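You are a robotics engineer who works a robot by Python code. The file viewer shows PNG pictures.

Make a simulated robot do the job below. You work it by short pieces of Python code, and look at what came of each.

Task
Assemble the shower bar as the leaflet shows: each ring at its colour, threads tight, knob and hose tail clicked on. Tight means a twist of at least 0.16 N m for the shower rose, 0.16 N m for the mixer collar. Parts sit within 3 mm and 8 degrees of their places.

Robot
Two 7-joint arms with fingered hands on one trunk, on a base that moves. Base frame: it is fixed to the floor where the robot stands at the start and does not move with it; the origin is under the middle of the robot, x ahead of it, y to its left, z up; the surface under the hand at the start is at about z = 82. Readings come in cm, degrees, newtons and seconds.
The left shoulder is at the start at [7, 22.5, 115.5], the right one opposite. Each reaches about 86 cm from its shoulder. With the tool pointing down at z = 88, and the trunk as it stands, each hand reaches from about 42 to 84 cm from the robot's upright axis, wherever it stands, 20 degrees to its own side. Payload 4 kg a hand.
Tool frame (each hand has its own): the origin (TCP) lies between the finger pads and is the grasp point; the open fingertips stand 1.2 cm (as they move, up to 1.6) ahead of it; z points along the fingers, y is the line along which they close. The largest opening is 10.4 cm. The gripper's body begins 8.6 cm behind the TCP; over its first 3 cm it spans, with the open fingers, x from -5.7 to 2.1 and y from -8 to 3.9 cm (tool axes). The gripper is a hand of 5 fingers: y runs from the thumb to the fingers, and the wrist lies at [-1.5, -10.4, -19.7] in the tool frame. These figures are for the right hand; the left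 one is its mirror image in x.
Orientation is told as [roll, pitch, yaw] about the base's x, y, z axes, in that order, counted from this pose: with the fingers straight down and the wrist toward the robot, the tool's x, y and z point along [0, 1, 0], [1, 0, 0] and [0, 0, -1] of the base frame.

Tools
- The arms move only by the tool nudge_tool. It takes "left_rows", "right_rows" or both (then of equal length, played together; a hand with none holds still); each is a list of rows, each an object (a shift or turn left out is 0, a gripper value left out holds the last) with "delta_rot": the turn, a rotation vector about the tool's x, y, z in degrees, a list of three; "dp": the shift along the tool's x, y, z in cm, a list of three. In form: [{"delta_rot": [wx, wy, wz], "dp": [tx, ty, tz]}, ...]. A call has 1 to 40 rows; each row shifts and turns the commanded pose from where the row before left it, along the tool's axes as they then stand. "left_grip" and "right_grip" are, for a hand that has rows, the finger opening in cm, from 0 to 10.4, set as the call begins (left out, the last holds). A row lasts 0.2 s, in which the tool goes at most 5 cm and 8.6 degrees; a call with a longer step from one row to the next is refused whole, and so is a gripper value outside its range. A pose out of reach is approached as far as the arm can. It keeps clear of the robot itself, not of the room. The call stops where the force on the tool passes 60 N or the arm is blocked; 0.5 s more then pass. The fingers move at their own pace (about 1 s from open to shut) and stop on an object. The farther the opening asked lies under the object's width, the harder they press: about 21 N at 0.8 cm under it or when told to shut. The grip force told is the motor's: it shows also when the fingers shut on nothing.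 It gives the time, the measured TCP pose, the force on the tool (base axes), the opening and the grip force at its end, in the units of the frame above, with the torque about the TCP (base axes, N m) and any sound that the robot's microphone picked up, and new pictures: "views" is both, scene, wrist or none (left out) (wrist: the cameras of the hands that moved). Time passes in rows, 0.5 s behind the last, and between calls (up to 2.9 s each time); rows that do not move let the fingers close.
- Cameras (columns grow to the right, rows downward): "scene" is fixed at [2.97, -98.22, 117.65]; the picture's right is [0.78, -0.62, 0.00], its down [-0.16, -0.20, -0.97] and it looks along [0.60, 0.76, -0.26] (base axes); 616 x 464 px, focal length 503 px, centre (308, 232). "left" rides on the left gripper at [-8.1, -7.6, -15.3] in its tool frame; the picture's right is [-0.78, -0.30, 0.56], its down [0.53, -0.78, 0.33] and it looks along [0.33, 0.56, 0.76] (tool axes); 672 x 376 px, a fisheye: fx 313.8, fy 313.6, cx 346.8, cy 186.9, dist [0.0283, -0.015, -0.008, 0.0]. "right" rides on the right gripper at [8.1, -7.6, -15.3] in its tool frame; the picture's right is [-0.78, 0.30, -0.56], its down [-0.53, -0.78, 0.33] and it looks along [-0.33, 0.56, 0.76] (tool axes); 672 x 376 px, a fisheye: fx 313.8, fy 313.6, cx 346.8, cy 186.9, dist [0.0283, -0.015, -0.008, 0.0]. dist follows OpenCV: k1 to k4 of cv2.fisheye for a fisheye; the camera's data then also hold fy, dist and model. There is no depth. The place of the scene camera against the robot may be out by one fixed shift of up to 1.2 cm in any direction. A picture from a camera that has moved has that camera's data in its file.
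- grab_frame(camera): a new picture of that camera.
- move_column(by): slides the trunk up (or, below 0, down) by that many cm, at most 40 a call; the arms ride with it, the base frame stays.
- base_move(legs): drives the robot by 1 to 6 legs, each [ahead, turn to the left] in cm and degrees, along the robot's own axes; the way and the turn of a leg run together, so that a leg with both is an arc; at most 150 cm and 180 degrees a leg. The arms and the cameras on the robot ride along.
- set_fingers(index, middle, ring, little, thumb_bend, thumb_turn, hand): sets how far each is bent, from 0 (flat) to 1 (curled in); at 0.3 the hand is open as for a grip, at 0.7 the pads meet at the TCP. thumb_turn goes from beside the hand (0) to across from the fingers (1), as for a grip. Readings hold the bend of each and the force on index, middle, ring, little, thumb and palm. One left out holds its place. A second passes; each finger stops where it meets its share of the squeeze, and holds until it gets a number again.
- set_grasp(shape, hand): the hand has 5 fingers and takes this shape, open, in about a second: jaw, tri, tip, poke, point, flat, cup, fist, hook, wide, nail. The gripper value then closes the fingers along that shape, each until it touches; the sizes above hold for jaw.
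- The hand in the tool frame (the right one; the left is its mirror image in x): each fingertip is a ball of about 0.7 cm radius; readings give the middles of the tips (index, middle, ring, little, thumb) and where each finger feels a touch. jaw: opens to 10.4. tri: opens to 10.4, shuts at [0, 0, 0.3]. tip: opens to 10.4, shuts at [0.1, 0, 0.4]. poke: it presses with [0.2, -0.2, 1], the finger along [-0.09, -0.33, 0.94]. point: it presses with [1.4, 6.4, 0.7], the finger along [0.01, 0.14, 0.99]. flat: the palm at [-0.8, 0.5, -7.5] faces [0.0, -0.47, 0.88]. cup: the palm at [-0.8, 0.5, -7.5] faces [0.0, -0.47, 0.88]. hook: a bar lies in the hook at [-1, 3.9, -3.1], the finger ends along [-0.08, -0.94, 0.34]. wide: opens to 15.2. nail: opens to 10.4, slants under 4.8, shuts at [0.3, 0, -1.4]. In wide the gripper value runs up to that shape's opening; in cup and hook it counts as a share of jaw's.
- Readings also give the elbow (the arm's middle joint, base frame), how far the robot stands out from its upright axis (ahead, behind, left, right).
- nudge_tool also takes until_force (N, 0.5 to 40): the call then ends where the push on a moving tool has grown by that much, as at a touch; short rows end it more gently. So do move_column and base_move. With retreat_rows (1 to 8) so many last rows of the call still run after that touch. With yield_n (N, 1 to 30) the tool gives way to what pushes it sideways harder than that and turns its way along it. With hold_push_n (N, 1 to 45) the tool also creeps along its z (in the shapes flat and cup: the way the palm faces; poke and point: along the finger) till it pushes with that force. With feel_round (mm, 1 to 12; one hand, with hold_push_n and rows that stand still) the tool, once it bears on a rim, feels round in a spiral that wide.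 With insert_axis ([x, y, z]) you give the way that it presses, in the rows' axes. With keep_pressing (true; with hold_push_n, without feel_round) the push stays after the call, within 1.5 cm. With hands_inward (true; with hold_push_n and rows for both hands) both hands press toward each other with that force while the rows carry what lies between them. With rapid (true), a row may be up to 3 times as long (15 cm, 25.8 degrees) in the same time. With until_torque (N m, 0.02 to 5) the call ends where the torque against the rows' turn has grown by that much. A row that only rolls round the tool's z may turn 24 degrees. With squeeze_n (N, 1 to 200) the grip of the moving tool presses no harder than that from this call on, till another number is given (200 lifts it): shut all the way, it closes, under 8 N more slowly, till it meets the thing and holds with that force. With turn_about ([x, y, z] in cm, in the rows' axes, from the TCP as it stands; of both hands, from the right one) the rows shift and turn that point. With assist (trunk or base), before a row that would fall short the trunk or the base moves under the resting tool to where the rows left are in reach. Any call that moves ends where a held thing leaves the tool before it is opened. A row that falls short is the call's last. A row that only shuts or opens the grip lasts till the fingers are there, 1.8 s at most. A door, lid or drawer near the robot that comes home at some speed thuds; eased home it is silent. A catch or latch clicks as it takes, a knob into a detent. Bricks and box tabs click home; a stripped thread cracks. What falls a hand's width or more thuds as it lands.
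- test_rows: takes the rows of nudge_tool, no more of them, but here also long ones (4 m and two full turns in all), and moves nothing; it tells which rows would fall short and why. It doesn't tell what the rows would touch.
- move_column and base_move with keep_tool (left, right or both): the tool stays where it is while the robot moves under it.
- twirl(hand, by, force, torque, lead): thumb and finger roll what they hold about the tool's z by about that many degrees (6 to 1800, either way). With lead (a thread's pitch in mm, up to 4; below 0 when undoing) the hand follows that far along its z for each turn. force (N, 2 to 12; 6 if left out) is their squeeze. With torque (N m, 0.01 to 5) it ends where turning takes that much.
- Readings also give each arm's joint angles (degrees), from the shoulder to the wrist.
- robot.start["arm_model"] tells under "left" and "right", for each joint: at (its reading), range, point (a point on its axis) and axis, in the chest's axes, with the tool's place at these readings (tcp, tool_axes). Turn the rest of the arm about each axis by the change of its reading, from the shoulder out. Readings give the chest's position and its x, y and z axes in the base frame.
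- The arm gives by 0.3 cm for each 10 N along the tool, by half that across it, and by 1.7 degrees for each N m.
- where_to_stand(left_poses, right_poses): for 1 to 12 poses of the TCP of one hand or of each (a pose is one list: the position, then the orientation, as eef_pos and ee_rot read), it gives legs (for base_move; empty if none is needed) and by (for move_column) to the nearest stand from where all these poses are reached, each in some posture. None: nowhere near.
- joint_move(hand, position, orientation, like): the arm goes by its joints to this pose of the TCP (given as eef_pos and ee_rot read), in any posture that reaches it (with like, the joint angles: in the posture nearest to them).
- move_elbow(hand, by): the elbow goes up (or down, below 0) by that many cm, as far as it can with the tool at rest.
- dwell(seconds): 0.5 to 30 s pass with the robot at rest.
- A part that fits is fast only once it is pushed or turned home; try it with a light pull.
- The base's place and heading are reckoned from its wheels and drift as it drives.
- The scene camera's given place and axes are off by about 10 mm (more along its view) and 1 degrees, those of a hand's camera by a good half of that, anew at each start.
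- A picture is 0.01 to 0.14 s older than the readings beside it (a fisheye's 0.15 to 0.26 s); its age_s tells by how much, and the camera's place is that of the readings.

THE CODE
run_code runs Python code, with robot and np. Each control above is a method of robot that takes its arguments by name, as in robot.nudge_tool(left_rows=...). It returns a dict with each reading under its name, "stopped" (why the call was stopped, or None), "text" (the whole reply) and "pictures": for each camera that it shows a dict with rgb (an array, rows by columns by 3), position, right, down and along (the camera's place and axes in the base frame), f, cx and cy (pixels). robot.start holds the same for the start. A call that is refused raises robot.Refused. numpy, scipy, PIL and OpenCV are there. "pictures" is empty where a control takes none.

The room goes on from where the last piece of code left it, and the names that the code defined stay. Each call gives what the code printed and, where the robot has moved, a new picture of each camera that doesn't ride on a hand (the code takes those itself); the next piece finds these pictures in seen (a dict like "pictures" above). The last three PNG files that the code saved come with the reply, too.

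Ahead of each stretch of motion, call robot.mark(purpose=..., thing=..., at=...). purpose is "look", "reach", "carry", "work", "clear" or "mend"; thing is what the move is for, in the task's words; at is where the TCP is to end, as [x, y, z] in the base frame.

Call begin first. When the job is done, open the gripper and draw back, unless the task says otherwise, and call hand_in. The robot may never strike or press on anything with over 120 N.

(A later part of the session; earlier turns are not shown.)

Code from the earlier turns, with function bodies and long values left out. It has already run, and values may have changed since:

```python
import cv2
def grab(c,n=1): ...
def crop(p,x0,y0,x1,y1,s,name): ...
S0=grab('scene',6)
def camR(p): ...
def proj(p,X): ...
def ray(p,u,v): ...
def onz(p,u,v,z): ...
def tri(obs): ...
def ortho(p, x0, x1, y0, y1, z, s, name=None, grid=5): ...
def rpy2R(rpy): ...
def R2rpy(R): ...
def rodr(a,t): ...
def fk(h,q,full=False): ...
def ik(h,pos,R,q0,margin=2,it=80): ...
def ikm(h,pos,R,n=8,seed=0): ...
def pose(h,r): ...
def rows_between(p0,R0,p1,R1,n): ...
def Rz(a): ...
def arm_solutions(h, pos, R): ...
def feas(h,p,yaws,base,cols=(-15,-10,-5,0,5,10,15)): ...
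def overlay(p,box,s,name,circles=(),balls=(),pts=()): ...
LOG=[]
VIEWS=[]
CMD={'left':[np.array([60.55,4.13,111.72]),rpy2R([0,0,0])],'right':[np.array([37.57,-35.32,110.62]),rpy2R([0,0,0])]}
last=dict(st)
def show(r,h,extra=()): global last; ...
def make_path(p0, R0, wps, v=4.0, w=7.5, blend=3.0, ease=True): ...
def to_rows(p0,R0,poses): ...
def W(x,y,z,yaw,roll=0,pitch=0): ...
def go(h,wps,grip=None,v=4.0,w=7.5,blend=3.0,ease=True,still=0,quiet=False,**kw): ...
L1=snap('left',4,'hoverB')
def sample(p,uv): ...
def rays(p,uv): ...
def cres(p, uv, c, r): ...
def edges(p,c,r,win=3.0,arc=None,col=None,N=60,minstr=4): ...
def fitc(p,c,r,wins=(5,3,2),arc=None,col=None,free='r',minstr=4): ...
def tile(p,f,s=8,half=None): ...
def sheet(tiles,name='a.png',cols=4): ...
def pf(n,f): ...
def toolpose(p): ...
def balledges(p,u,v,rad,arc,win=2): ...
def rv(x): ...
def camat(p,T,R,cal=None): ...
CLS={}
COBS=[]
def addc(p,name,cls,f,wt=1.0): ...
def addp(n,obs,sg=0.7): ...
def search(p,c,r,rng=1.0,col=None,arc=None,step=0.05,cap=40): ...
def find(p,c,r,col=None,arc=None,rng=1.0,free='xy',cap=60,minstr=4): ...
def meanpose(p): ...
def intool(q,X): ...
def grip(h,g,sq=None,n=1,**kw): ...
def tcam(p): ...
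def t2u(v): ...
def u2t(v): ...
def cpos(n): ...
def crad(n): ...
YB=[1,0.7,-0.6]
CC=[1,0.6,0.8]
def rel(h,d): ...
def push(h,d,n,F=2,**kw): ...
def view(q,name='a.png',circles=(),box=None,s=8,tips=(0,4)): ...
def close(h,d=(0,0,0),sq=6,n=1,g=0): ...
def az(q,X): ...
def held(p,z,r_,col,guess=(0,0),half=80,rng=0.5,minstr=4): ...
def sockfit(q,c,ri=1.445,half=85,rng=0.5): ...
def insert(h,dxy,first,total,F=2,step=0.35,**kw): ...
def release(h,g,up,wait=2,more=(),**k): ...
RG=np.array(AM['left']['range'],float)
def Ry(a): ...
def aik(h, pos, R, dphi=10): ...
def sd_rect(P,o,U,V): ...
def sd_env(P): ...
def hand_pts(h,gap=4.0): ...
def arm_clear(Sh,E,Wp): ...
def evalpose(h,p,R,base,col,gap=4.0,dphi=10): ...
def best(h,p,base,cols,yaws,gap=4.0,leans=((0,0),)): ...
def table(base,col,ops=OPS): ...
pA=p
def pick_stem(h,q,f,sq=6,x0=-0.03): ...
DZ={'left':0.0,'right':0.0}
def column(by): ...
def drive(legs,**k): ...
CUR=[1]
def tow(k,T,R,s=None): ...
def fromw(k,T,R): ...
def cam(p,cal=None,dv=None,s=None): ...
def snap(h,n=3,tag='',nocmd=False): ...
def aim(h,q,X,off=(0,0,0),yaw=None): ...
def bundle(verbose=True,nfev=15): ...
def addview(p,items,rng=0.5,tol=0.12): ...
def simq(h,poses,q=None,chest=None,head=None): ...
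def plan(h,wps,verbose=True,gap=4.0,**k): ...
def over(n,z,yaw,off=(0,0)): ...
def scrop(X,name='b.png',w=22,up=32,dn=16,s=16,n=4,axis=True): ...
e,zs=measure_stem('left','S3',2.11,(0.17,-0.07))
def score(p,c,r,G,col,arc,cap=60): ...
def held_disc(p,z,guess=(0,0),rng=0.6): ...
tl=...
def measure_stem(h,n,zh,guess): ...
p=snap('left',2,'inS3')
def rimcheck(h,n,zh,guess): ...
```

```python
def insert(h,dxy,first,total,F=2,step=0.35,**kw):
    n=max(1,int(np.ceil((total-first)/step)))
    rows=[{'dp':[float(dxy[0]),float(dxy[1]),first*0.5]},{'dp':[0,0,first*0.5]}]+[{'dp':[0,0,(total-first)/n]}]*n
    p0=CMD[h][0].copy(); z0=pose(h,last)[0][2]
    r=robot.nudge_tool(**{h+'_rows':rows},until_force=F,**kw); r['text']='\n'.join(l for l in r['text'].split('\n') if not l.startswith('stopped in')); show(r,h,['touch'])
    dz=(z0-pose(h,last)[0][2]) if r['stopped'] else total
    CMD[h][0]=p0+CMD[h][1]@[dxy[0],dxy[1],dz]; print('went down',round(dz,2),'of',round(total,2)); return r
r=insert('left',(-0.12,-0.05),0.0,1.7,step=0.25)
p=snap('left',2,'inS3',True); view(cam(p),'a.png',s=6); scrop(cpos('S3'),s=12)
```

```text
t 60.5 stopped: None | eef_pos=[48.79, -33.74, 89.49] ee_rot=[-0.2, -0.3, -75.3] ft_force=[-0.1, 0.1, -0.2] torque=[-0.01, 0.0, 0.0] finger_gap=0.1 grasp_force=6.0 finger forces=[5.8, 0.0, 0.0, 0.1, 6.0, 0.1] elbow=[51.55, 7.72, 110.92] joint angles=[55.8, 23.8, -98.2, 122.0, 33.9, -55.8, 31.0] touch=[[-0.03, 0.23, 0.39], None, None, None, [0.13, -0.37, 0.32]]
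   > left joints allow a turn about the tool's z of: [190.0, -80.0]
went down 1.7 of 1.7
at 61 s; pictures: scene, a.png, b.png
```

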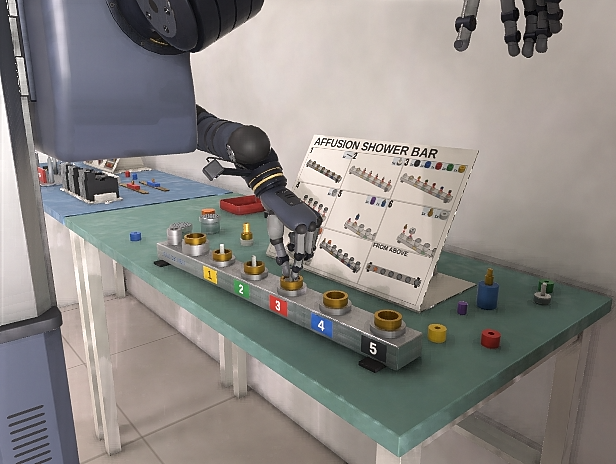

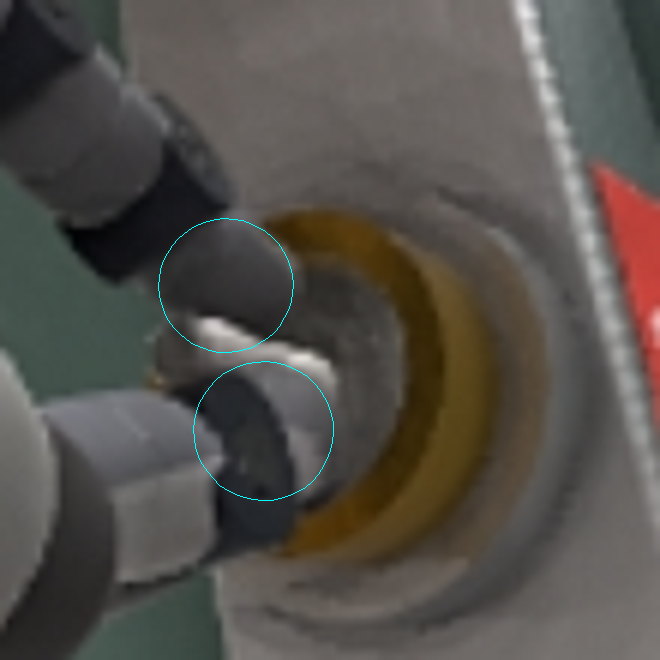

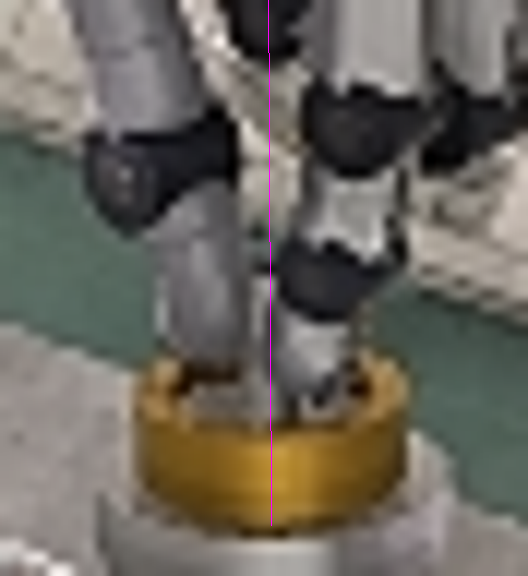

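```python
c=CMD['left'][0]
print('D',onz(cam(L1),399,5,83.1),onz(cam(pA),196.5,106,83.1))
for yaw in (-50,-60,-70,-80):
    wp=[W(c[0],c[1],95,-75),W(56,-4,96,-70),W(68,8,95,yaw),W(83,6,93,yaw),W(87.8,-3,91,yaw),W(87.8,-5.4,89.5,yaw),W(87.8,-5.4,85.2,yaw)]
    _=plan('left',wp,gap=2.6)
```

```text
D [87.77 -5.48 83.1 ] [87.75 -5.81 83.1 ]
rows 23 err 0.01 arm clear 4.5@21 hand -1.4@20 pt7 margin j4 9 end q [ 68.  26. -91.  40. 118. -41. -56.] elbow [ 54.   9. 117.] | every row is in reach
rows 23 err 0.01 arm clear 4.8@22 hand 0.4@21 pt7 margin j4 9 end q [ 68.  21. -89.  27. 125. -51. -74.] elbow [ 55.   6. 117.] | every row is in reach
rows 23 err 1.42 arm clear 3.9@21 hand 2.1@20 pt10 margin j4 5 end q [ 68.  15. -87.  14. 128. -61. -89.] elbow [ 56.   2. 116.] | left hand would fall short: row 23 (row 23: joint 4 at its end (1 is at the shoulder); short by 1.8 cm and 0.0 degrees; the last pose is in reach with the trunk moved by -5.0 cm; with assist the robot looks for a place from which the rows are in reach)
rows 23 err 2.11 arm clear 4.3@22 hand 2.6@20 pt10 margin j4 5 end q [ 69.  17. -91.  18. 131. -65. -95.] elbow [ 56.   3. 117.] | left hand would fall short: row 20, 21, 22, 23 (row 20: the arm is stretched; short by 0.5 cm and 0.0 degrees; the last pose is in reach with the trunk moved by -10.0 cm; with assist the robot looks for a place from which the rows are in reach)
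at 61 s; pictures: scene
```

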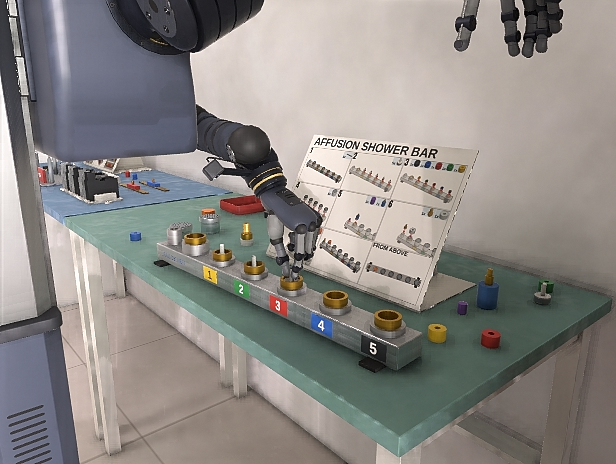

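```python
def plan2(h,start,q0,wps,col,gap=4.0,base=None,**k):
    poses=make_path(*start,wps,**k)
    ch,Rb=tow(CUR[0],np.array(last['chest position'],float),Rz(last['robot x, y, heading'][2])); head=np.degrees(np.arctan2(Rb[1,0],Rb[0,0]))
    if base is not None: ch=np.array([base[0],base[1],0.]); head=base[2]
    ch[2]=115.5+col
    s=simq(h,poses,q0,ch,head); hp,hr=hand_pts(h,gap)
    ca=[arm_clear(x[4],x[2][None],x[3])[0][0] for x in s]; chd=[(sd_env(p+hp@R.T).min(0)-hr) for p,R in poses]; i=int(np.argmin([c.min() for c in chd]))
    Q=np.array([x[0] for x in s]); mg=np.minimum(Q-RG[:,0],RG[:,1]-Q).min(0)
    print('rows',len(poses),'err %.2f'%max(x[1] for x in s),'arm clear %.1f@%d'%(min(ca),np.argmin(ca)),'hand %.1f@%d pt%d'%(chd[i].min(),i,chd[i].argmin()),'margin j%d %.0f'%(mg.argmin()+1,mg.min()),'end q',s[-1][0].round(0),'elbow',s[-1][2].round(0))
    return s[-1][0]
wp1=[W(c[0],c[1],95,-75),W(56,-4,99,-72),W(68,8,100,-75),W(81,7,100,-78)]
q1=plan2('left',CMD['left'],last['left_joint angles'],wp1,13,2.6)
for dz in (5,7,9):
  for yaw in (-72,-78):
    print(dz,yaw,end=' '); plan2('left',W(81,7,100-dz,-78),q1,[W(87.8,0,90.5,yaw),W(87.8,-5.6,89,yaw),W(87.8,-5.6,85.2,yaw)],13-dz,2.6)
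S=grab('scene',3); ql=cam(VIEWS[-1]); overlay(cam(S),(190,110,330,230),7,'a.png',balls=[(ql['position'],2.2),(ql['T']+ql['R']@[1.5,-10.45,-19.7],4.2)])
```

```text
rows 18 err 0.01 arm clear 11.4@17 hand 6.7@11 pt10 margin j4 8 end q [ 80.  46. -88.  52. 125. -73. -82.] elbow [ 50.  18. 124.]
5 -72 rows 7 err 0.01 arm clear 4.9@6 hand 2.1@3 pt10 margin j4 21 end q [ 72.  19. -88.  23. 126. -64. -83.] elbow [ 56.   5. 114.]
5 -78 rows 7 err 0.34 arm clear 3.5@5 hand 2.4@3 pt10 margin j4 5 end q [ 73.  13. -87.  10. 127. -71. -94.] elbow [ 57.   1. 114.]
7 -72 rows 6 err 0.02 arm clear 5.4@5 hand 2.2@3 pt10 margin j4 27 end q [ 74.  22. -89.  29. 125. -63. -79.] elbow [ 56.   6. 113.]
7 -78 rows 6 err 0.02 arm clear 4.0@5 hand 2.5@3 pt10 margin j4 11 end q [ 75.  14. -87.  13. 126. -72. -91.] elbow [ 57.   2. 113.]
9 -72 rows 6 err 0.01 arm clear 5.7@5 hand 2.2@3 pt10 margin j4 31 end q [ 76.  24. -89.  33. 124. -63. -76.] elbow [ 56.   7. 112.]
9 -78 rows 6 err 0.01 arm clear 5.0@5 hand 2.5@3 pt10 margin j4 21 end q [ 76.  19. -88.  23. 125. -71. -86.] elbow [ 57.   5. 112.]
at 61 s; pictures: a.png
```

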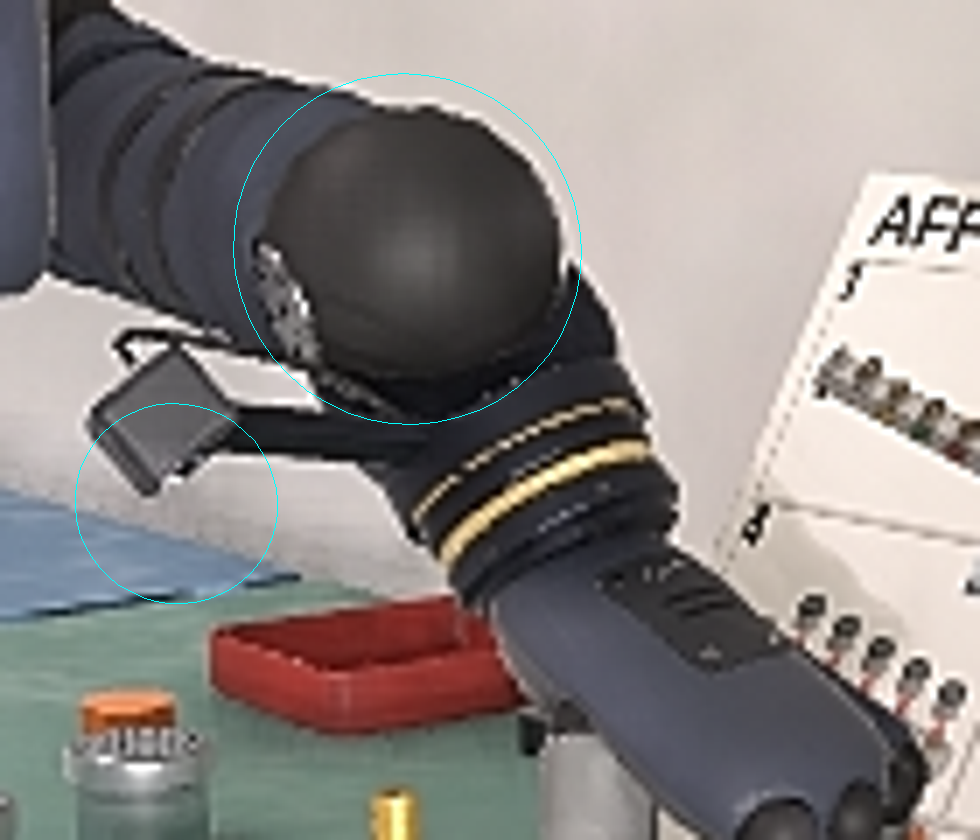

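```python
def hand_pts(h,gap=4.0):
    s=1 if h=='left' else -1
    pts=[(1.5,-10.45,-19.7,3.8),(1.5,-8.5,-17,3.8),(1.5,-6.5,-14.3,3.3),(0,-3,-12,2.8),(3,-3,-12,2.8),(0,1.5,-9.5,2.2),(3.6,1.5,-9.5,2.2),(-8.8,-8.7,-17,2.0),(-5,-8.3,-16.5,1.5),
         (0,gap/2+2.5,-5,1.2),(4.6,3.8,-5.5,1.2),(2.5,4.2,-5,1.2),(0,gap/2+0.7,0.3,0.8),(0,-gap/2-0.7,0.3,0.8),(0,-gap/2-2.3,-3,1.2),(0,-4.8,-7,1.8)]
    P=np.array(pts); P[:,0]*=s; return P[:,:3],P[:,3]
robot.mark(purpose='clear',thing='stem',at=[c[0],c[1],95])
r=release('left',2.6,5.5,wait=3)
p=snap('left',3,'aboveS3'); q=cam(p)
def pintop(q,n):
    fo=find(q,cpos(n),1.93,YB,rng=0.3); f=find(q,[*fo['c'][:2],89.3],0.39,[1,1,1],rng=0.4); d=rays(q,proj(q,f['c'])[None])[0]; o=q['position']
    t=((fo['c'][:2]-o[:2])@d[:2])/(d[:2]@d[:2]); print(n,fo['c'],'pin top',o+t*d); return tile(q,fo,half=45)
tl=[pintop(q,'S3')]
robot.mark(purpose='reach',thing='stem',at=[87.8,-5.6,85.2])
r=go('left',[W(56,-4,99,-72),W(68,8,101,-75),W(81,7,101,-78)])
r=column(-8)
p=snap('left',3,'beforeD'); q=cam(p); sheet(tl)
_=plan('left',[W(87.8,0,90.5,-76),W(87.8,-5.6,89,-76)],gap=2.6)
overlay(q,(0,0,672,376),2,'b.png',circles=[(cpos(n),crad(n)) for n in ['rose4','collar']]+[([87.8,-5.6,83.1],1.4),([89.74,-19.78,86.1],2.38)])
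```

```text
t 63.2 stopped: None | eef_pos=[48.55, -33.8, 94.9] ee_rot=[-0.2, -0.4, -75.3] ft_force=[0.0, 0.4, 0.0] torque=[0.0, -0.02, 0.01] finger_gap=2.47 grasp_force=0.0 finger forces=[0.0, 0.0, 0.0, 0.1, 0.0, 0.0] elbow=[53.27, 7.11, 113.26] joint angles=[60.6, 23.2, -93.9, 127.7, 40.1, -61.9, 32.8]
   > left joints allow a turn about the tool's z of: [210.0, -60.0]
S3 [ 48.77 -34.17  87.95] pin top [ 48.75 -34.2   89.39]
t 67.1 stopped: None | eef_pos=[81.38, 7.41, 100.9] ee_rot=[-0.1, 0.0, -78.3] ft_force=[-0.1, 0.3, -0.1] torque=[0.02, -0.02, -0.02] finger_gap=2.47 grasp_force=0.0 finger forces=[0.1, 0.0, 0.1, 0.0, 0.0, 0.0] elbow=[49.83, 18.51, 124.31] joint angles=[78.7, 46.3, -84.0, 51.7, 121.9, -74.8, -80.5]
   > left joints allow a turn about the tool's z of: [30.0, -220.0]
t 68.6 stopped: None | eef_pos=[81.49, 7.4, 93.09] ee_rot=[0.0, 0.0, -78.2] ft_force=[-0.4, 0.1, 0.5] torque=[0.0, 0.01, 0.0] finger_gap=2.47 grasp_force=0.1 finger forces=[0.0, 0.0, 0.1, 0.0, 0.0, 0.1] elbow=[49.94, 18.97, 116.51] joint angles=[80.3, 46.7, -86.7, 52.3, 123.7, -74.1, -80.6]
[19.46, -26.54, 120.67] [-70.1, 23.9]
rows 5 err 0.01 arm clear 5.4@3 hand 2.4@3 pt10 margin j4 27 end q [ 78.  24. -88.  32. 123. -68. -78.] elbow [ 56.   7. 114.] | every row is in reach
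at 69 s; pictures: scene, a.png, b.png
```

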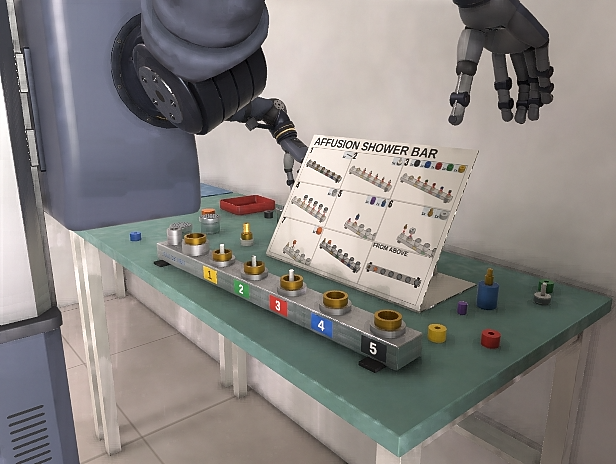

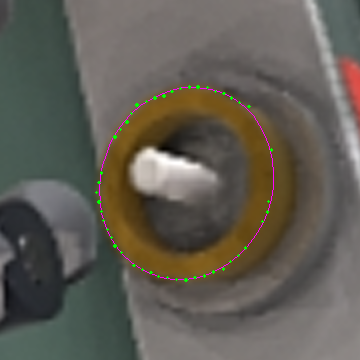

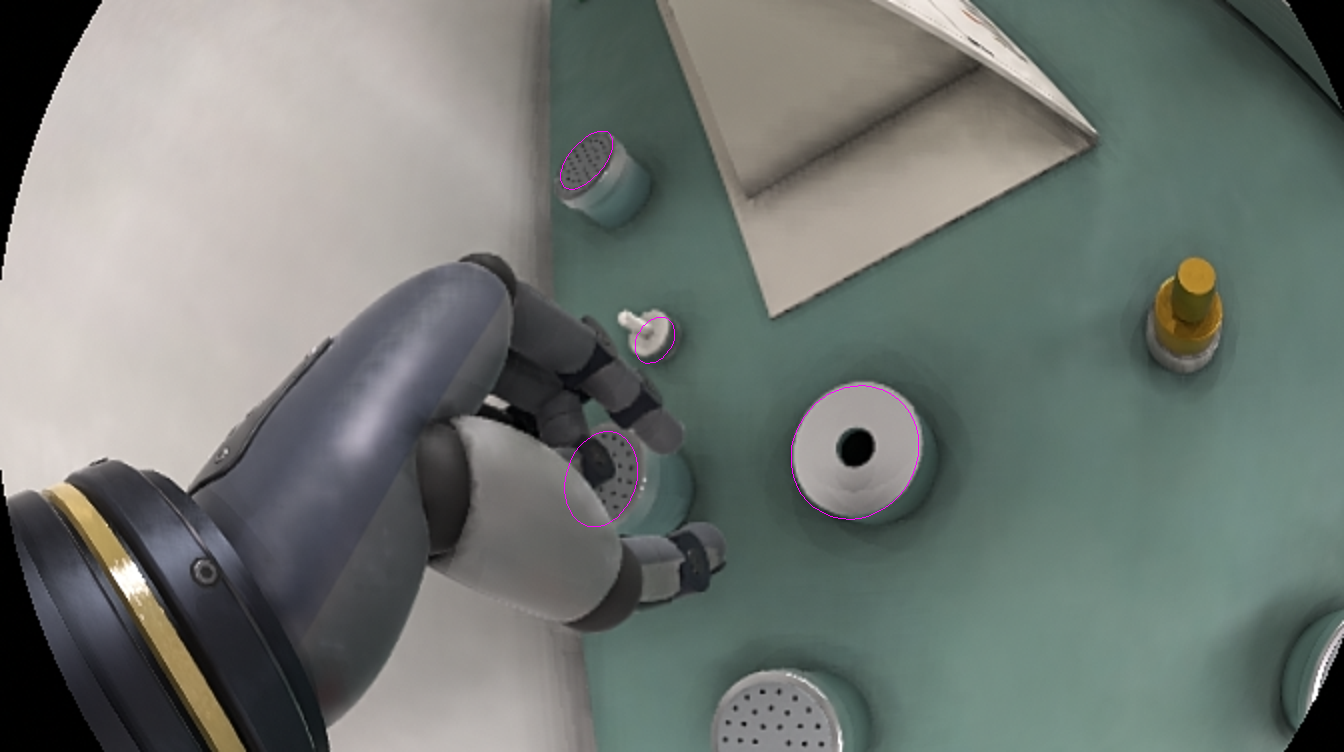

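```python
print('back edge',[onz(q,u,v,81.9) for u,v in [(274.5,20),(275.5,100),(296.5,365)]],'plate corner',onz(q,386,158.5,82.2),'gusset',onz(q,375,98.5,82.2))
tiles=[]; addview(p,[('collar',CC),('collar_h',[-1,-1,-1]),('discD',[1,1,1],[88.3,-6,83.1],1.4,'disc'),('rose5',None,[89.74,-19.78,86.1],2.38,'rose')],rng=0.8); sheet(tiles,'b.png')
cD=cpos('discD')
r=go('left',[W(cD[0],0,90.5,-76),W(cD[0],cD[1],89,-76)],still=2,v=3)
p=snap('left',3,'hoverD'); q=cam(p)
f=find(q,cD,1.4,[1,1,1],rng=0.8); pf('disc',f); print('in tool',intool(q,f['c']),q['T'],CMD['left'][0])
overlay(q,(0,0,672,376),2,'a.png',circles=[(f['c'],1.4),(cpos('rose5'),2.38)])
_=plan('left',[W(f['c'][0],f['c'][1],85.2,-76)],gap=2.6)
```

```text
back edge [array([ 98.24, -50.72,  81.9 ]), array([ 97.08, -23.91,  81.9 ]), array([95.71, 14.91, 81.9 ])] plate corner [80.92 -4.2  82.2 ] gusset [ 80.47 -12.64  82.2 ]
+ beforeD collar [77.78  4.76 84.46] r 2.826 59/60 rms 0.16
+ beforeD collar_h [77.77  4.75 84.46] r 0.824 60/60 rms 0.23
+ beforeD discD [88.14 -6.24 83.1 ] r 1.417 56/57 rms 0.22
+ beforeD rose5 [ 89.85 -18.97  86.1 ] r 2.432 41/57 rms 0.38
t 70.7 stopped: None | eef_pos=[88.42, -5.88, 88.77] ee_rot=[-0.3, -0.2, -76.2] ft_force=[-0.6, 1.4, -0.7] torque=[-0.01, -0.01, -0.01] finger_gap=2.47 grasp_force=0.0 finger forces=[0.0, 0.0, 0.0, 0.0, 0.0, 0.0] elbow=[56.98, 6.76, 114.18] joint angles=[78.8, 21.8, -88.8, 29.4, 124.6, -69.2, -79.2]
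   > left joints allow a turn about the tool's z of: [0.0, -40.0]
disc [88.14 -6.05 83.13] r 1.400 54/54 rms 0.21
in tool [ 0.05 -0.22  5.73] [88.17 -6.26 88.86] [88.14 -6.24 89.  ]
rows 1 err 0.00 arm clear 4.5@0 hand 2.1@0 pt10 margin j4 20 end q [ 75.  18. -88.  22. 125. -69. -85.] elbow [ 57.   4. 112.] | every row is in reach
at 71 s; pictures: scene, b.png, a.png
```

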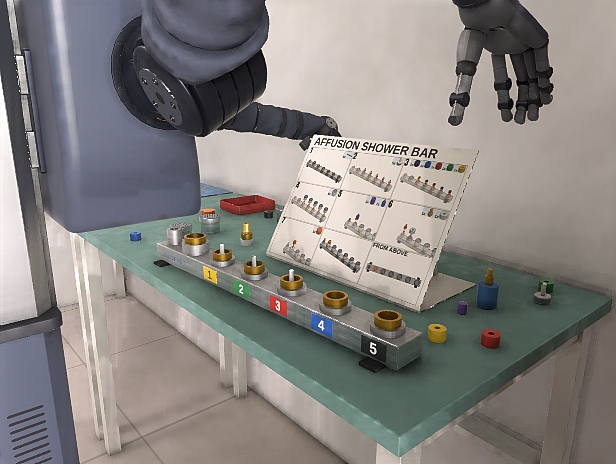

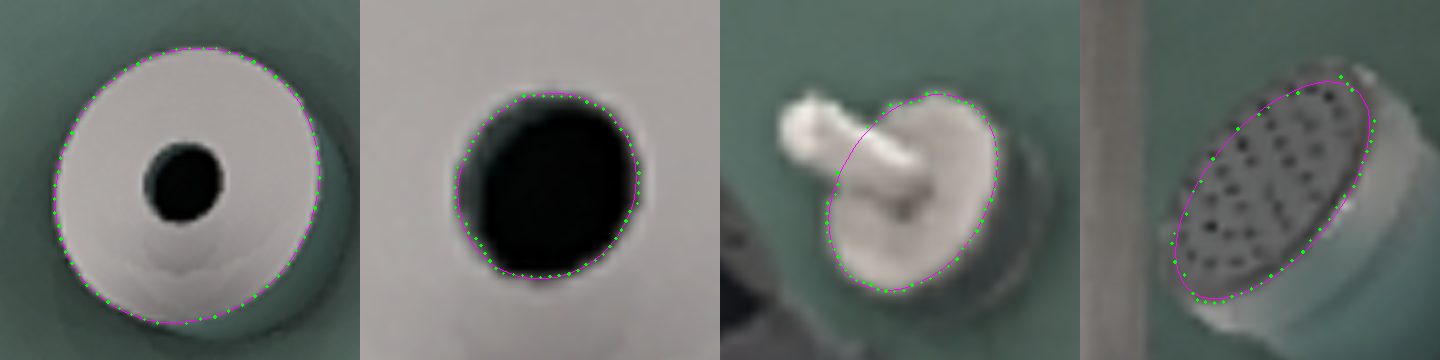

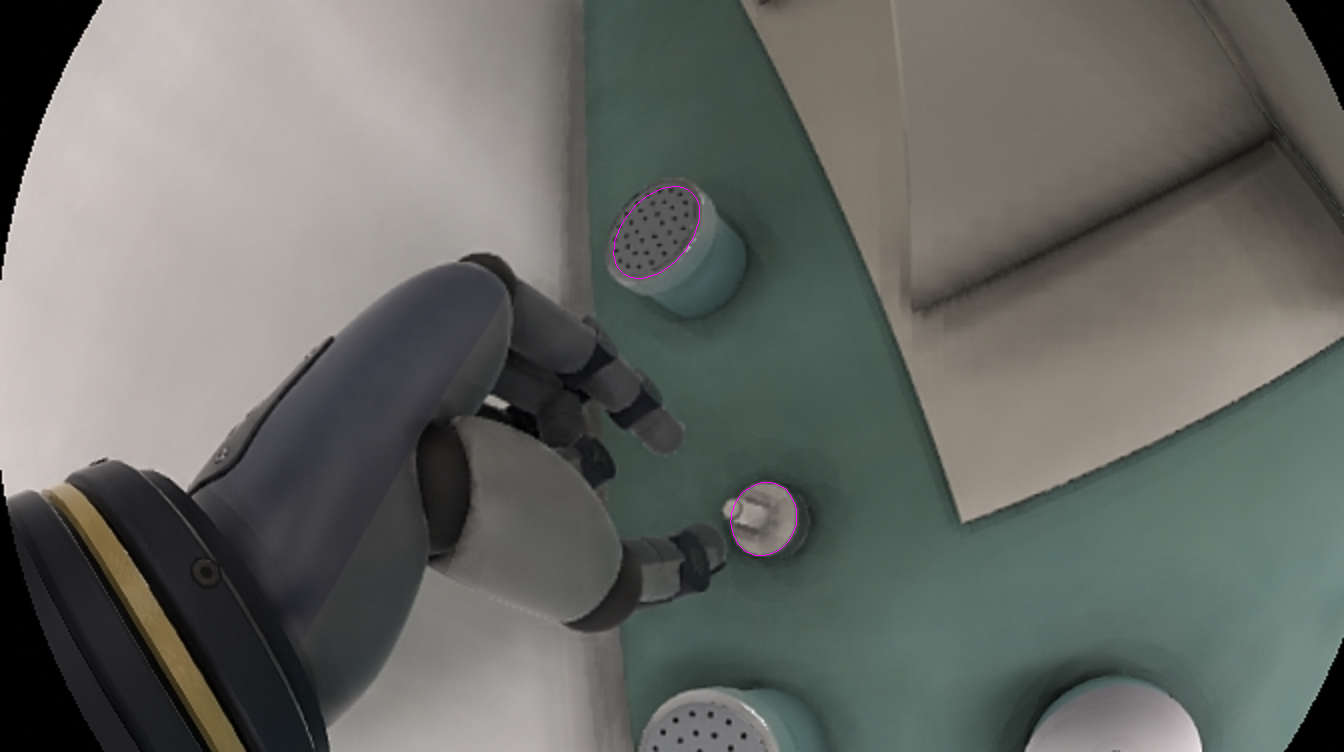

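```python
COBS[:]=[o for o in COBS if o[1]!='rose5']; tiles=[]; addview(p,[('rose5',None),('discD',[1,1,1])],rng=0.6); pHD=p
def pick_stem(h,q,f,sq=6,x0=-0.05):
    tp,R=aim(h,q,[*f['c'][:2],CLS['disc'][0]+2.13+DZ[h]],(x0,-0.12,0))
    go(h,[(tp+[0,0,2],R),(tp,R)],v=2,blend=1,still=2)
    p=snap(h,3,'pre'); q=cam(p)
    f=find(q,f['c'],1.4,[1,1,1],rng=0.6); pf('disc',f); t=intool(q,f['c'])
    fp=find(q,[*f['c'][:2],f['c'][2]+2.38],0.39,[1,1,1],rng=0.25); t2=intool(q,fp['c']); print('disc',t,'pin',t2)
    e=(t[:2]+t2[:2])/2-[x0,-0.12]
    if f['n']<25 or np.abs(e).max()>0.45 or np.abs(t[:2]-t2[:2]).max()>0.2:
        view(q,circles=[(f['c'],1.4),(fp['c'],0.39)]); raise RuntimeError('not centred')
    close(h,(*e,0) if np.abs(e).max()>0.07 else (0,0,0),sq,n=5)
    p=snap(h,3,'grip'); ft,fb=held_disc(p,t[2],(x0,-0.12)); print('held',ft['t'],fb['t'])
    q=cam(p); view(q,circles=[(q['T']+q['R']@ft['t'],1.4)],s=6); return ft['t']
HELD=pick_stem('left',q,f)
```

```text
+ hoverD rose5 [ 90.25 -18.78  86.12] r 2.412 26/42 rms 0.29
+ hoverD discD [88.14 -6.05 83.13] r 1.400 54/54 rms 0.21
t 71.9 stopped: None | eef_pos=[88.53, -5.82, 85.17] ee_rot=[-0.3, -0.2, -76.2] ft_force=[0.7, 0.0, 0.1] torque=[0.03, -0.02, -0.01] finger_gap=2.47 grasp_force=0.1 finger forces=[0.0, 0.1, 0.0, 0.1, 0.1, 0.0] elbow=[57.53, 3.72, 112.38] joint angles=[75.4, 16.6, -86.7, 18.7, 124.6, -70.2, -85.8]
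   > left joints allow a turn about the tool's z of: [0.0, -40.0]
disc [88.15 -6.03 83.13] r 1.400 37/49 rms 0.30
disc [-0.05 -0.17  2.15] pin [-0.13 -0.23 -0.23]
t 74.0 stopped: None | eef_pos=[88.61, -5.66, 85.34] ee_rot=[-0.3, -0.2, -76.2] ft_force=[-0.5, -0.7, 0.2] torque=[-0.01, 0.03, -0.02] finger_gap=0.0 grasp_force=3.0 finger forces=[4.2, 0.0, 0.0, 0.0, 4.1, 0.1] elbow=[57.48, 3.51, 112.4] joint angles=[75.5, 16.2, -86.6, 17.7, 124.7, -70.5, -86.3] fingertips=[[-0.2, 0.35, 0.39], [0.86, -0.45, -5.33], [2.45, -0.53, -6.01], [3.67, -0.64, -6.61], [0.07, -1.26, 0.33]] touch=[[-0.27, -0.09, 0.43], None, None, None, [-0.31, -0.81, 0.31]]
   > left joints allow a turn about the tool's z of: [0.0, -40.0]
held [-0.36 -0.5   2.15] [-0.41 -0.46  3.2 ]
at 74 s; pictures: scene, a.png
```

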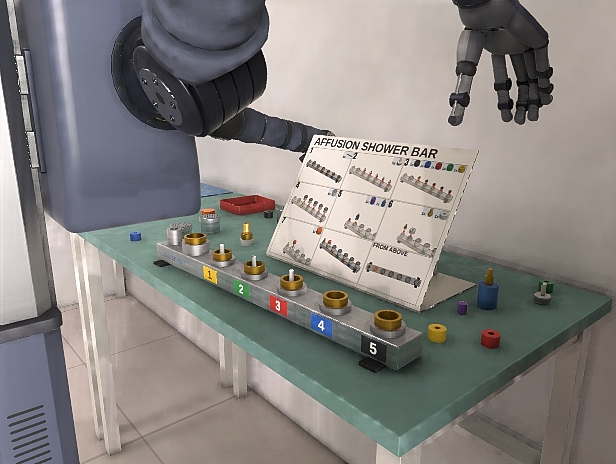

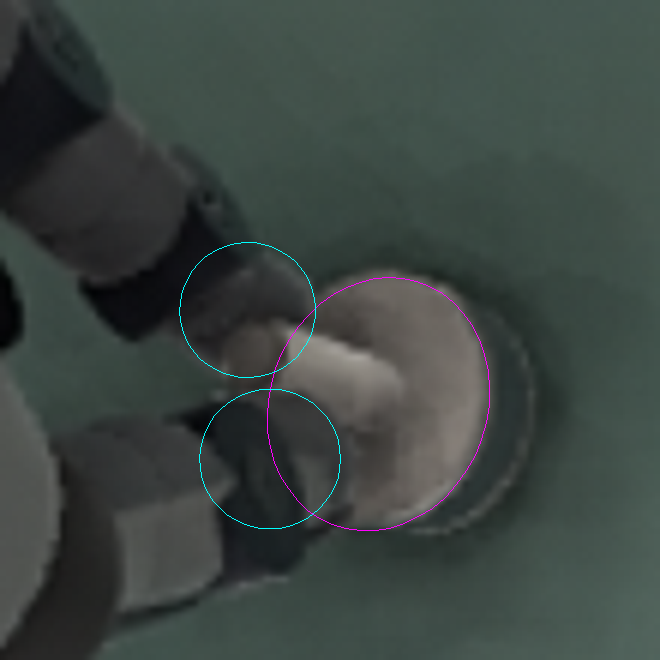

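```python
r=robot.dwell(seconds=1.0); show(r,'left',['fingertips','touch'])
p=snap('left',3,'grip'); ft,fb=held_disc(p,2.15,(-0.36,-0.5)); print('held',ft['t'],fb['t'])
q=cam(p); view(q,circles=[(q['T']+q['R']@ft['t'],1.4)],s=6)
```

```text
t 75.0 stopped: None | eef_pos=[88.62, -5.66, 85.35] ee_rot=[-0.3, -0.2, -76.2] ft_force=[0.4, -0.7, -0.1] torque=[-0.02, -0.03, -0.03] finger_gap=0.0 grasp_force=2.9 finger forces=[4.2, 0.0, 0.0, 0.0, 4.1, 0.0] elbow=[57.48, 3.51, 112.4] joint angles=[75.5, 16.2, -86.6, 17.7, 124.7, -70.5, -86.3] fingertips=[[-0.2, 0.35, 0.39], [0.86, -0.45, -5.33], [2.45, -0.53, -6.01], [3.67, -0.64, -6.61], [0.07, -1.26, 0.33]] touch=[[-0.19, -0.12, 0.45], None, None, None, [-0.42, -0.9, 0.32]]
held [-0.37 -0.5   2.15] [-0.41 -0.47  3.2 ]
at 75 s; pictures: scene, a.png
```

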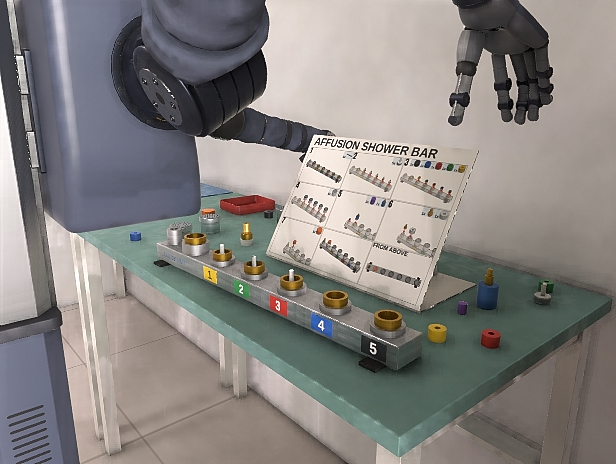

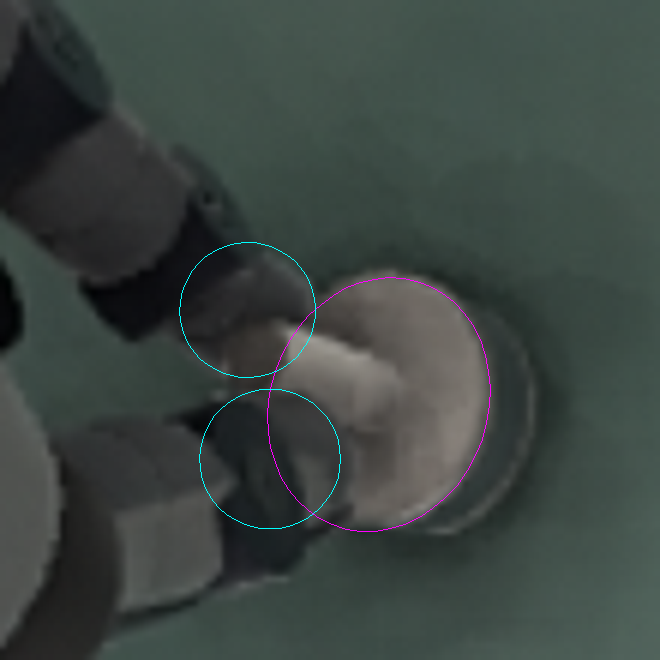

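```python
robot.mark(purpose='carry',thing='stem',at=[49.9,-44,89.3])
c=CMD['left'][0]; off=(-0.39,-0.48)
wp=[W(c[0]-0.3,c[1],91.5,-76),W(84,5,93,-76),W(68,7,95,-76),W(55,-6,96,-78),over('S4',96,-85,off),over('S4',92.6,-85,off)]
_=plan('left',wp,gap=0.5,blend=2.5)
r=go('left',wp,still=2,blend=2.5); print(r['left_fingertips'],r.get('left_touch'))
e,zs=measure_stem('left','S4',2.15,off)
```

```text
rows 25 err 0.01 arm clear 5.1@0 hand 2.2@0 pt10 margin j4 8 end q [ 79.   4. -96. 112.  61. -54.  28.] elbow [ 58.  -4. 114.] | every row is in reach
t 80.9 stopped: None | eef_pos=[50.49, -43.9, 92.6] ee_rot=[0.4, 0.0, -84.8] ft_force=[0.1, -0.1, -0.4] torque=[-0.04, 0.02, -0.03] finger_gap=0.0 grasp_force=6.0 finger forces=[0.0, 0.1, 0.0, 0.0, 0.0, 0.0] elbow=[58.59, -3.11, 113.14] joint angles=[77.6, 4.5, -95.0, 112.0, 59.6, -55.6, 28.1]
   > left joints allow a turn about the tool's z of: [110.0, -90.0]
[[-0.2, 0.35, 0.39], [0.89, -0.43, -5.57], [2.6, -0.61, -6.19], [3.6, -0.55, -6.77], [0.08, -0.64, 0.26]] None
S4 [ 49.91 -44.09  87.95] r 1.445 28/28 rms 0.09
disc [0.27 0.06 2.15] [ 0.43 -0.07  3.2 ] 1 5 socket [-0.42 -0.37  4.65] map [-0.46 -0.4   4.65] => move [-0.8  -0.34]
at 84 s; pictures: scene, a.png, b.png
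```

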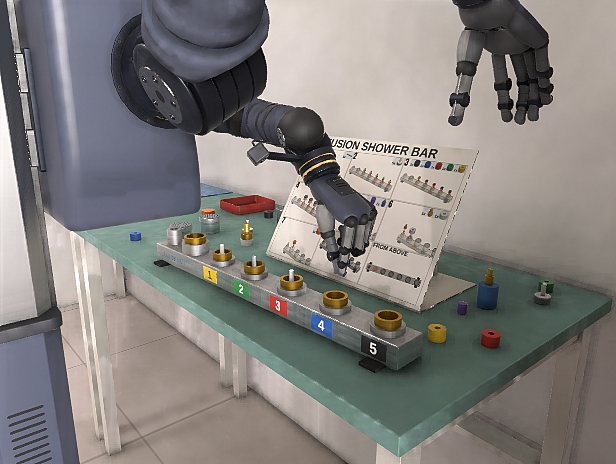

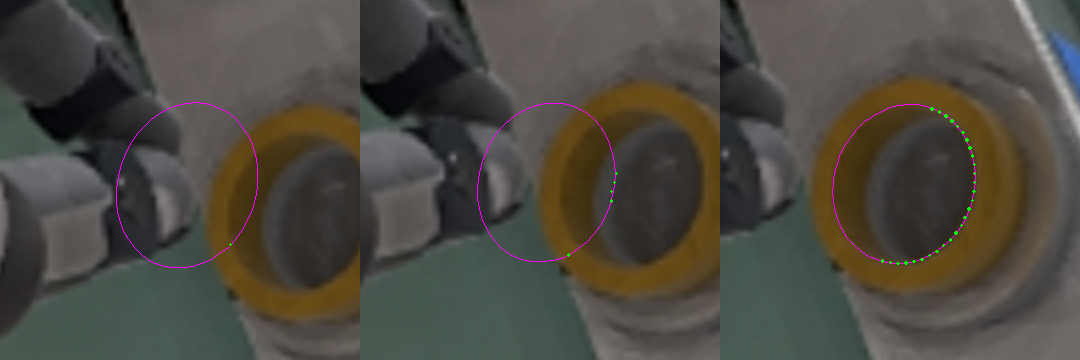

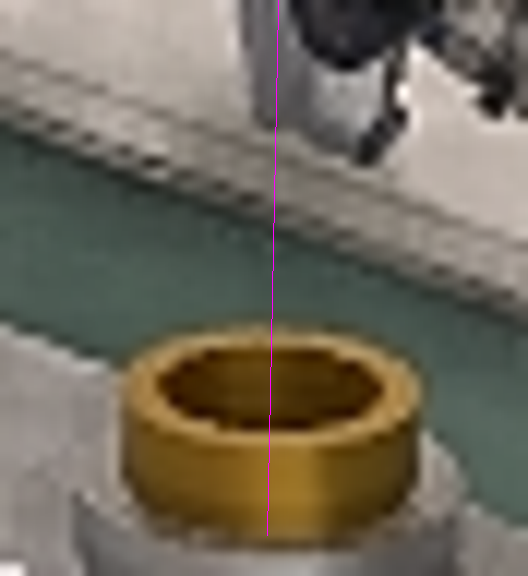

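```python
print(LOG[-1]['text'][-600:])
S=grab('scene',6); crop(S,160,180,300,270,10,'a.png'); crop(S0,160,180,300,270,10,'c.png')
p=snap('left',3,'lost'); overlay(cam(p),(0,0,672,376),2,'b.png')
```

```text
.3, 0.3, 0.97]
right_finger forces: [0.0, 0.0, 0.0, 0.0, 0.0, 0.0]
right_fingertips: [[0.63, 5.82, 0.39], [-1.13, 5.89, 0.47], [-2.83, 5.91, -0.02], [-4.27, 5.68, -1.94], [0.04, -5.93, 0.23]]
right_joint angles: [30.2, 127.8, -15.2, 133.7, 106.8, -49.3, 34.6]
right_elbow: [18.74, -75.42, 138.96]
left joints allow a turn about the tool's z of: [110.0, -90.0]
trunk travel left (down, up): [-70.1, 23.9]
robot x, y, heading: [19.62, -26.61, 0.4]
stands out: [46.2, 27.0, 30.8, 56.9]
chest position: [19.36, -26.59, 120.53]
chest axes: [[1.0, 0.0065, -0.0002], [-0.0065, 1.0, 0.0], [0.0002, 0.0, 1.0]]
at 90 s; pictures: a.png, c.png, b.png
```

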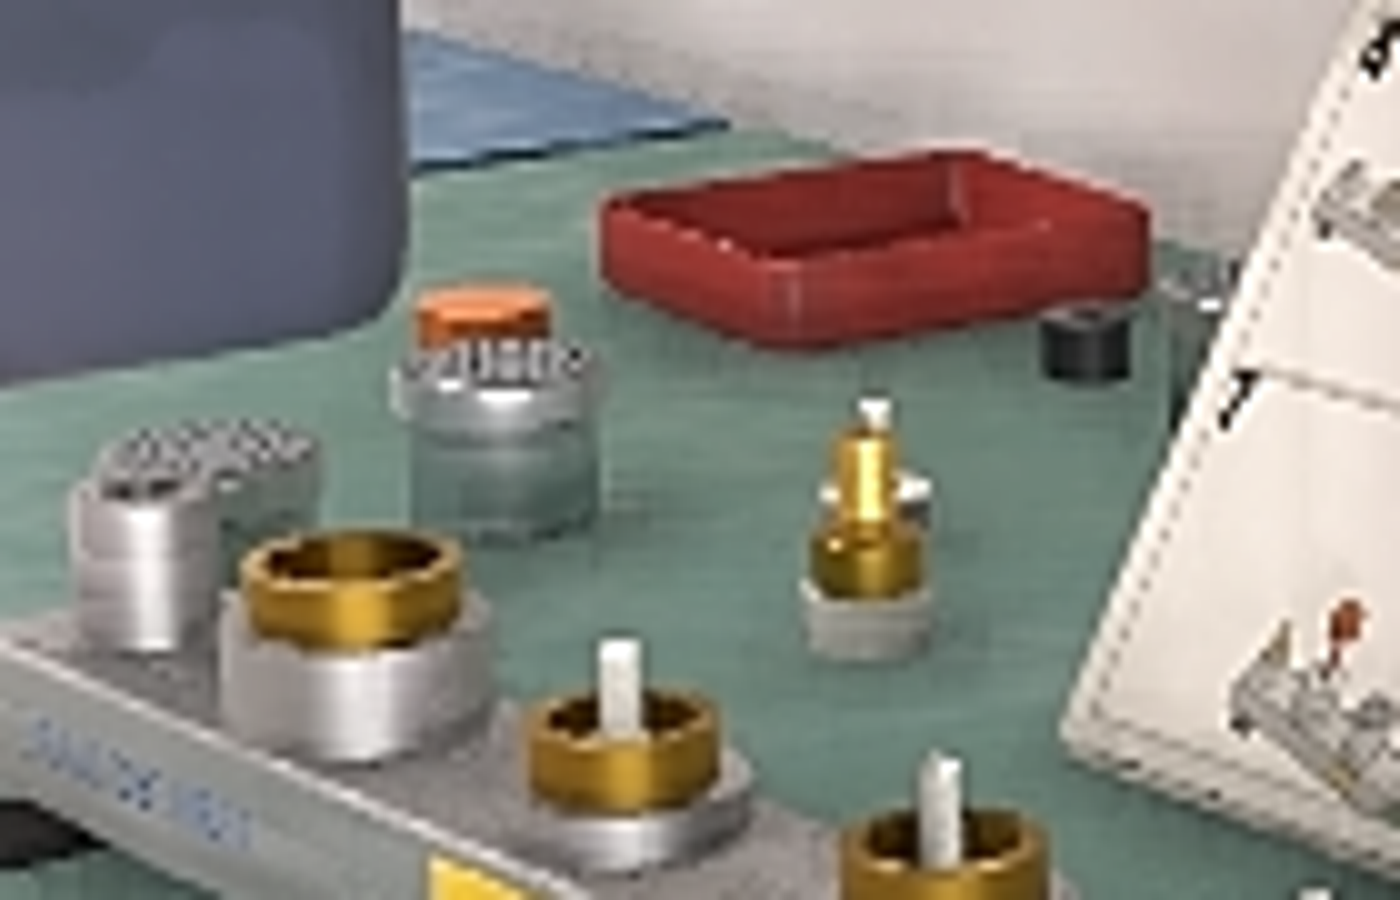

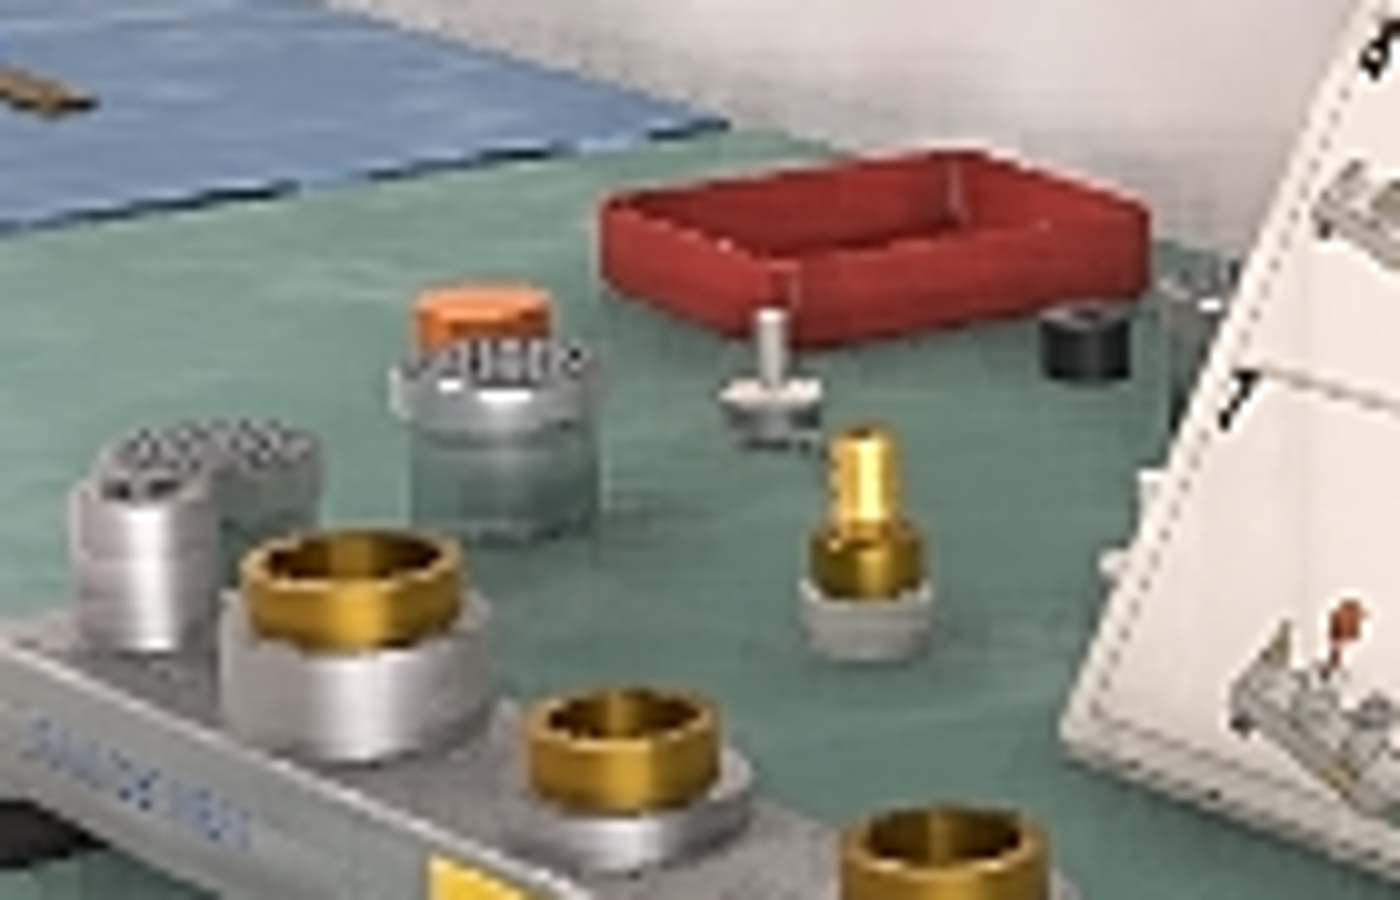

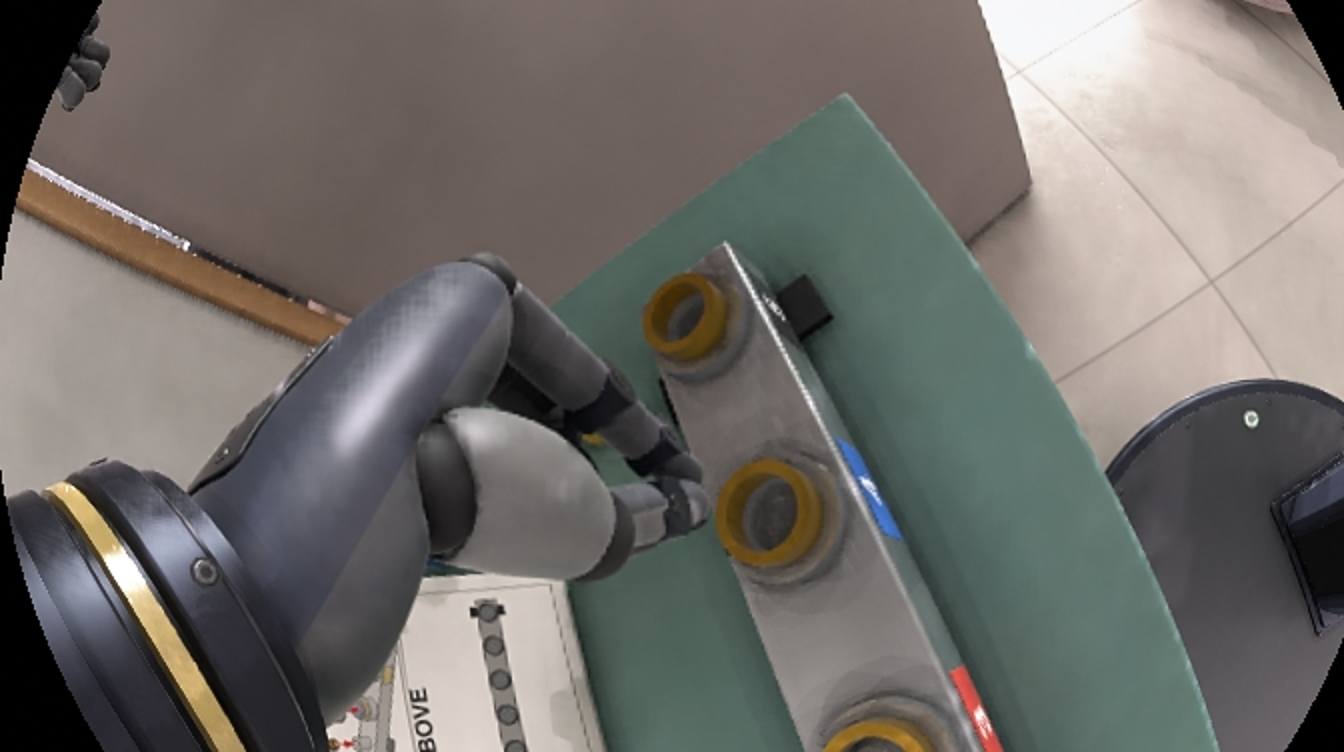

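```python
print('stem',onz(cam(S),160+875/10-.5,180+403/10-.5,85.5),onz(cam(S),160+877/10-.5,180+487/10-.5,83.1))
def shift(a,b,pts,z,half=22):
    out=[]
    for X in pts:
        qa=cam(a); uv=proj(qa,X).round().astype(int); x,y=uv
        if not(half+8<x<672-half-8 and half+8<y<376-half-8): continue
        A=cv2.cvtColor(a['rgb'],cv2.COLOR_RGB2GRAY).astype(np.float32); Bm=cv2.cvtColor(b['rgb'],cv2.COLOR_RGB2GRAY).astype(np.float32)
        M=np.eye(2,3,dtype=np.float32); M[:,2]=[x-half,y-half]
        try: cc,M=cv2.findTransformECC(A[y-half:y+half,x-half:x+half],Bm,M,cv2.MOTION_TRANSLATION,(3,60,1e-5),None,3)
        except Exception as e: continue
        d=M[:,2]-[x-half,y-half]; out.append((qa['R'].T@(onz(qa,x,y,X[2])-onz(qa,x+d[0],y+d[1],X[2])))[:2].round(2).tolist())
    return out
idx=[i for i,v in enumerate(VIEWS) if v['tag'] in('pre','preC')]
for i in idx:
    a,b=VIEWS[i],VIEWS[i+1]; print(a['tag'],b['tag'],'cmd move',(a['cmd'][1].T@(b['cmd'][0]-a['cmd'][0])),'hand moved',shift(a,b,[np.array(x) for x in [[80.9,-4.2,82.2],[89.8,-19.5,86.1],[63.4,4.6,85],[62.1,-5.8,82],[42.8,24.6,83.6],[44.5,3.6,88.9],[80.5,-12.6,82.2]]],0))
```

```text
stem [68.27 12.26 85.5 ] [68.49 12.65 83.1 ]
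preC gripC cmd move [ 0.   -0.27  0.  ] hand moved [[0.48, 0.13], [-0.01, -0.52], [-0.06, -0.44], [-0.02, -0.43], [-0.1, -0.31]]
pre grip cmd move [-0.08 -0.06  0.  ] hand moved [[-0.36, -0.47], [-0.56, -1.04], [-0.3, -0.32], [-0.2, -0.34], [-0.17, -0.33], [-0.36, -0.55]]
pre grip cmd move [-0.04 -0.08  0.  ] hand moved [[0.1, -0.1], [0.1, -0.06], [0.09, -0.07]]
at 90 s; pictures: none, as the robot has not moved
```

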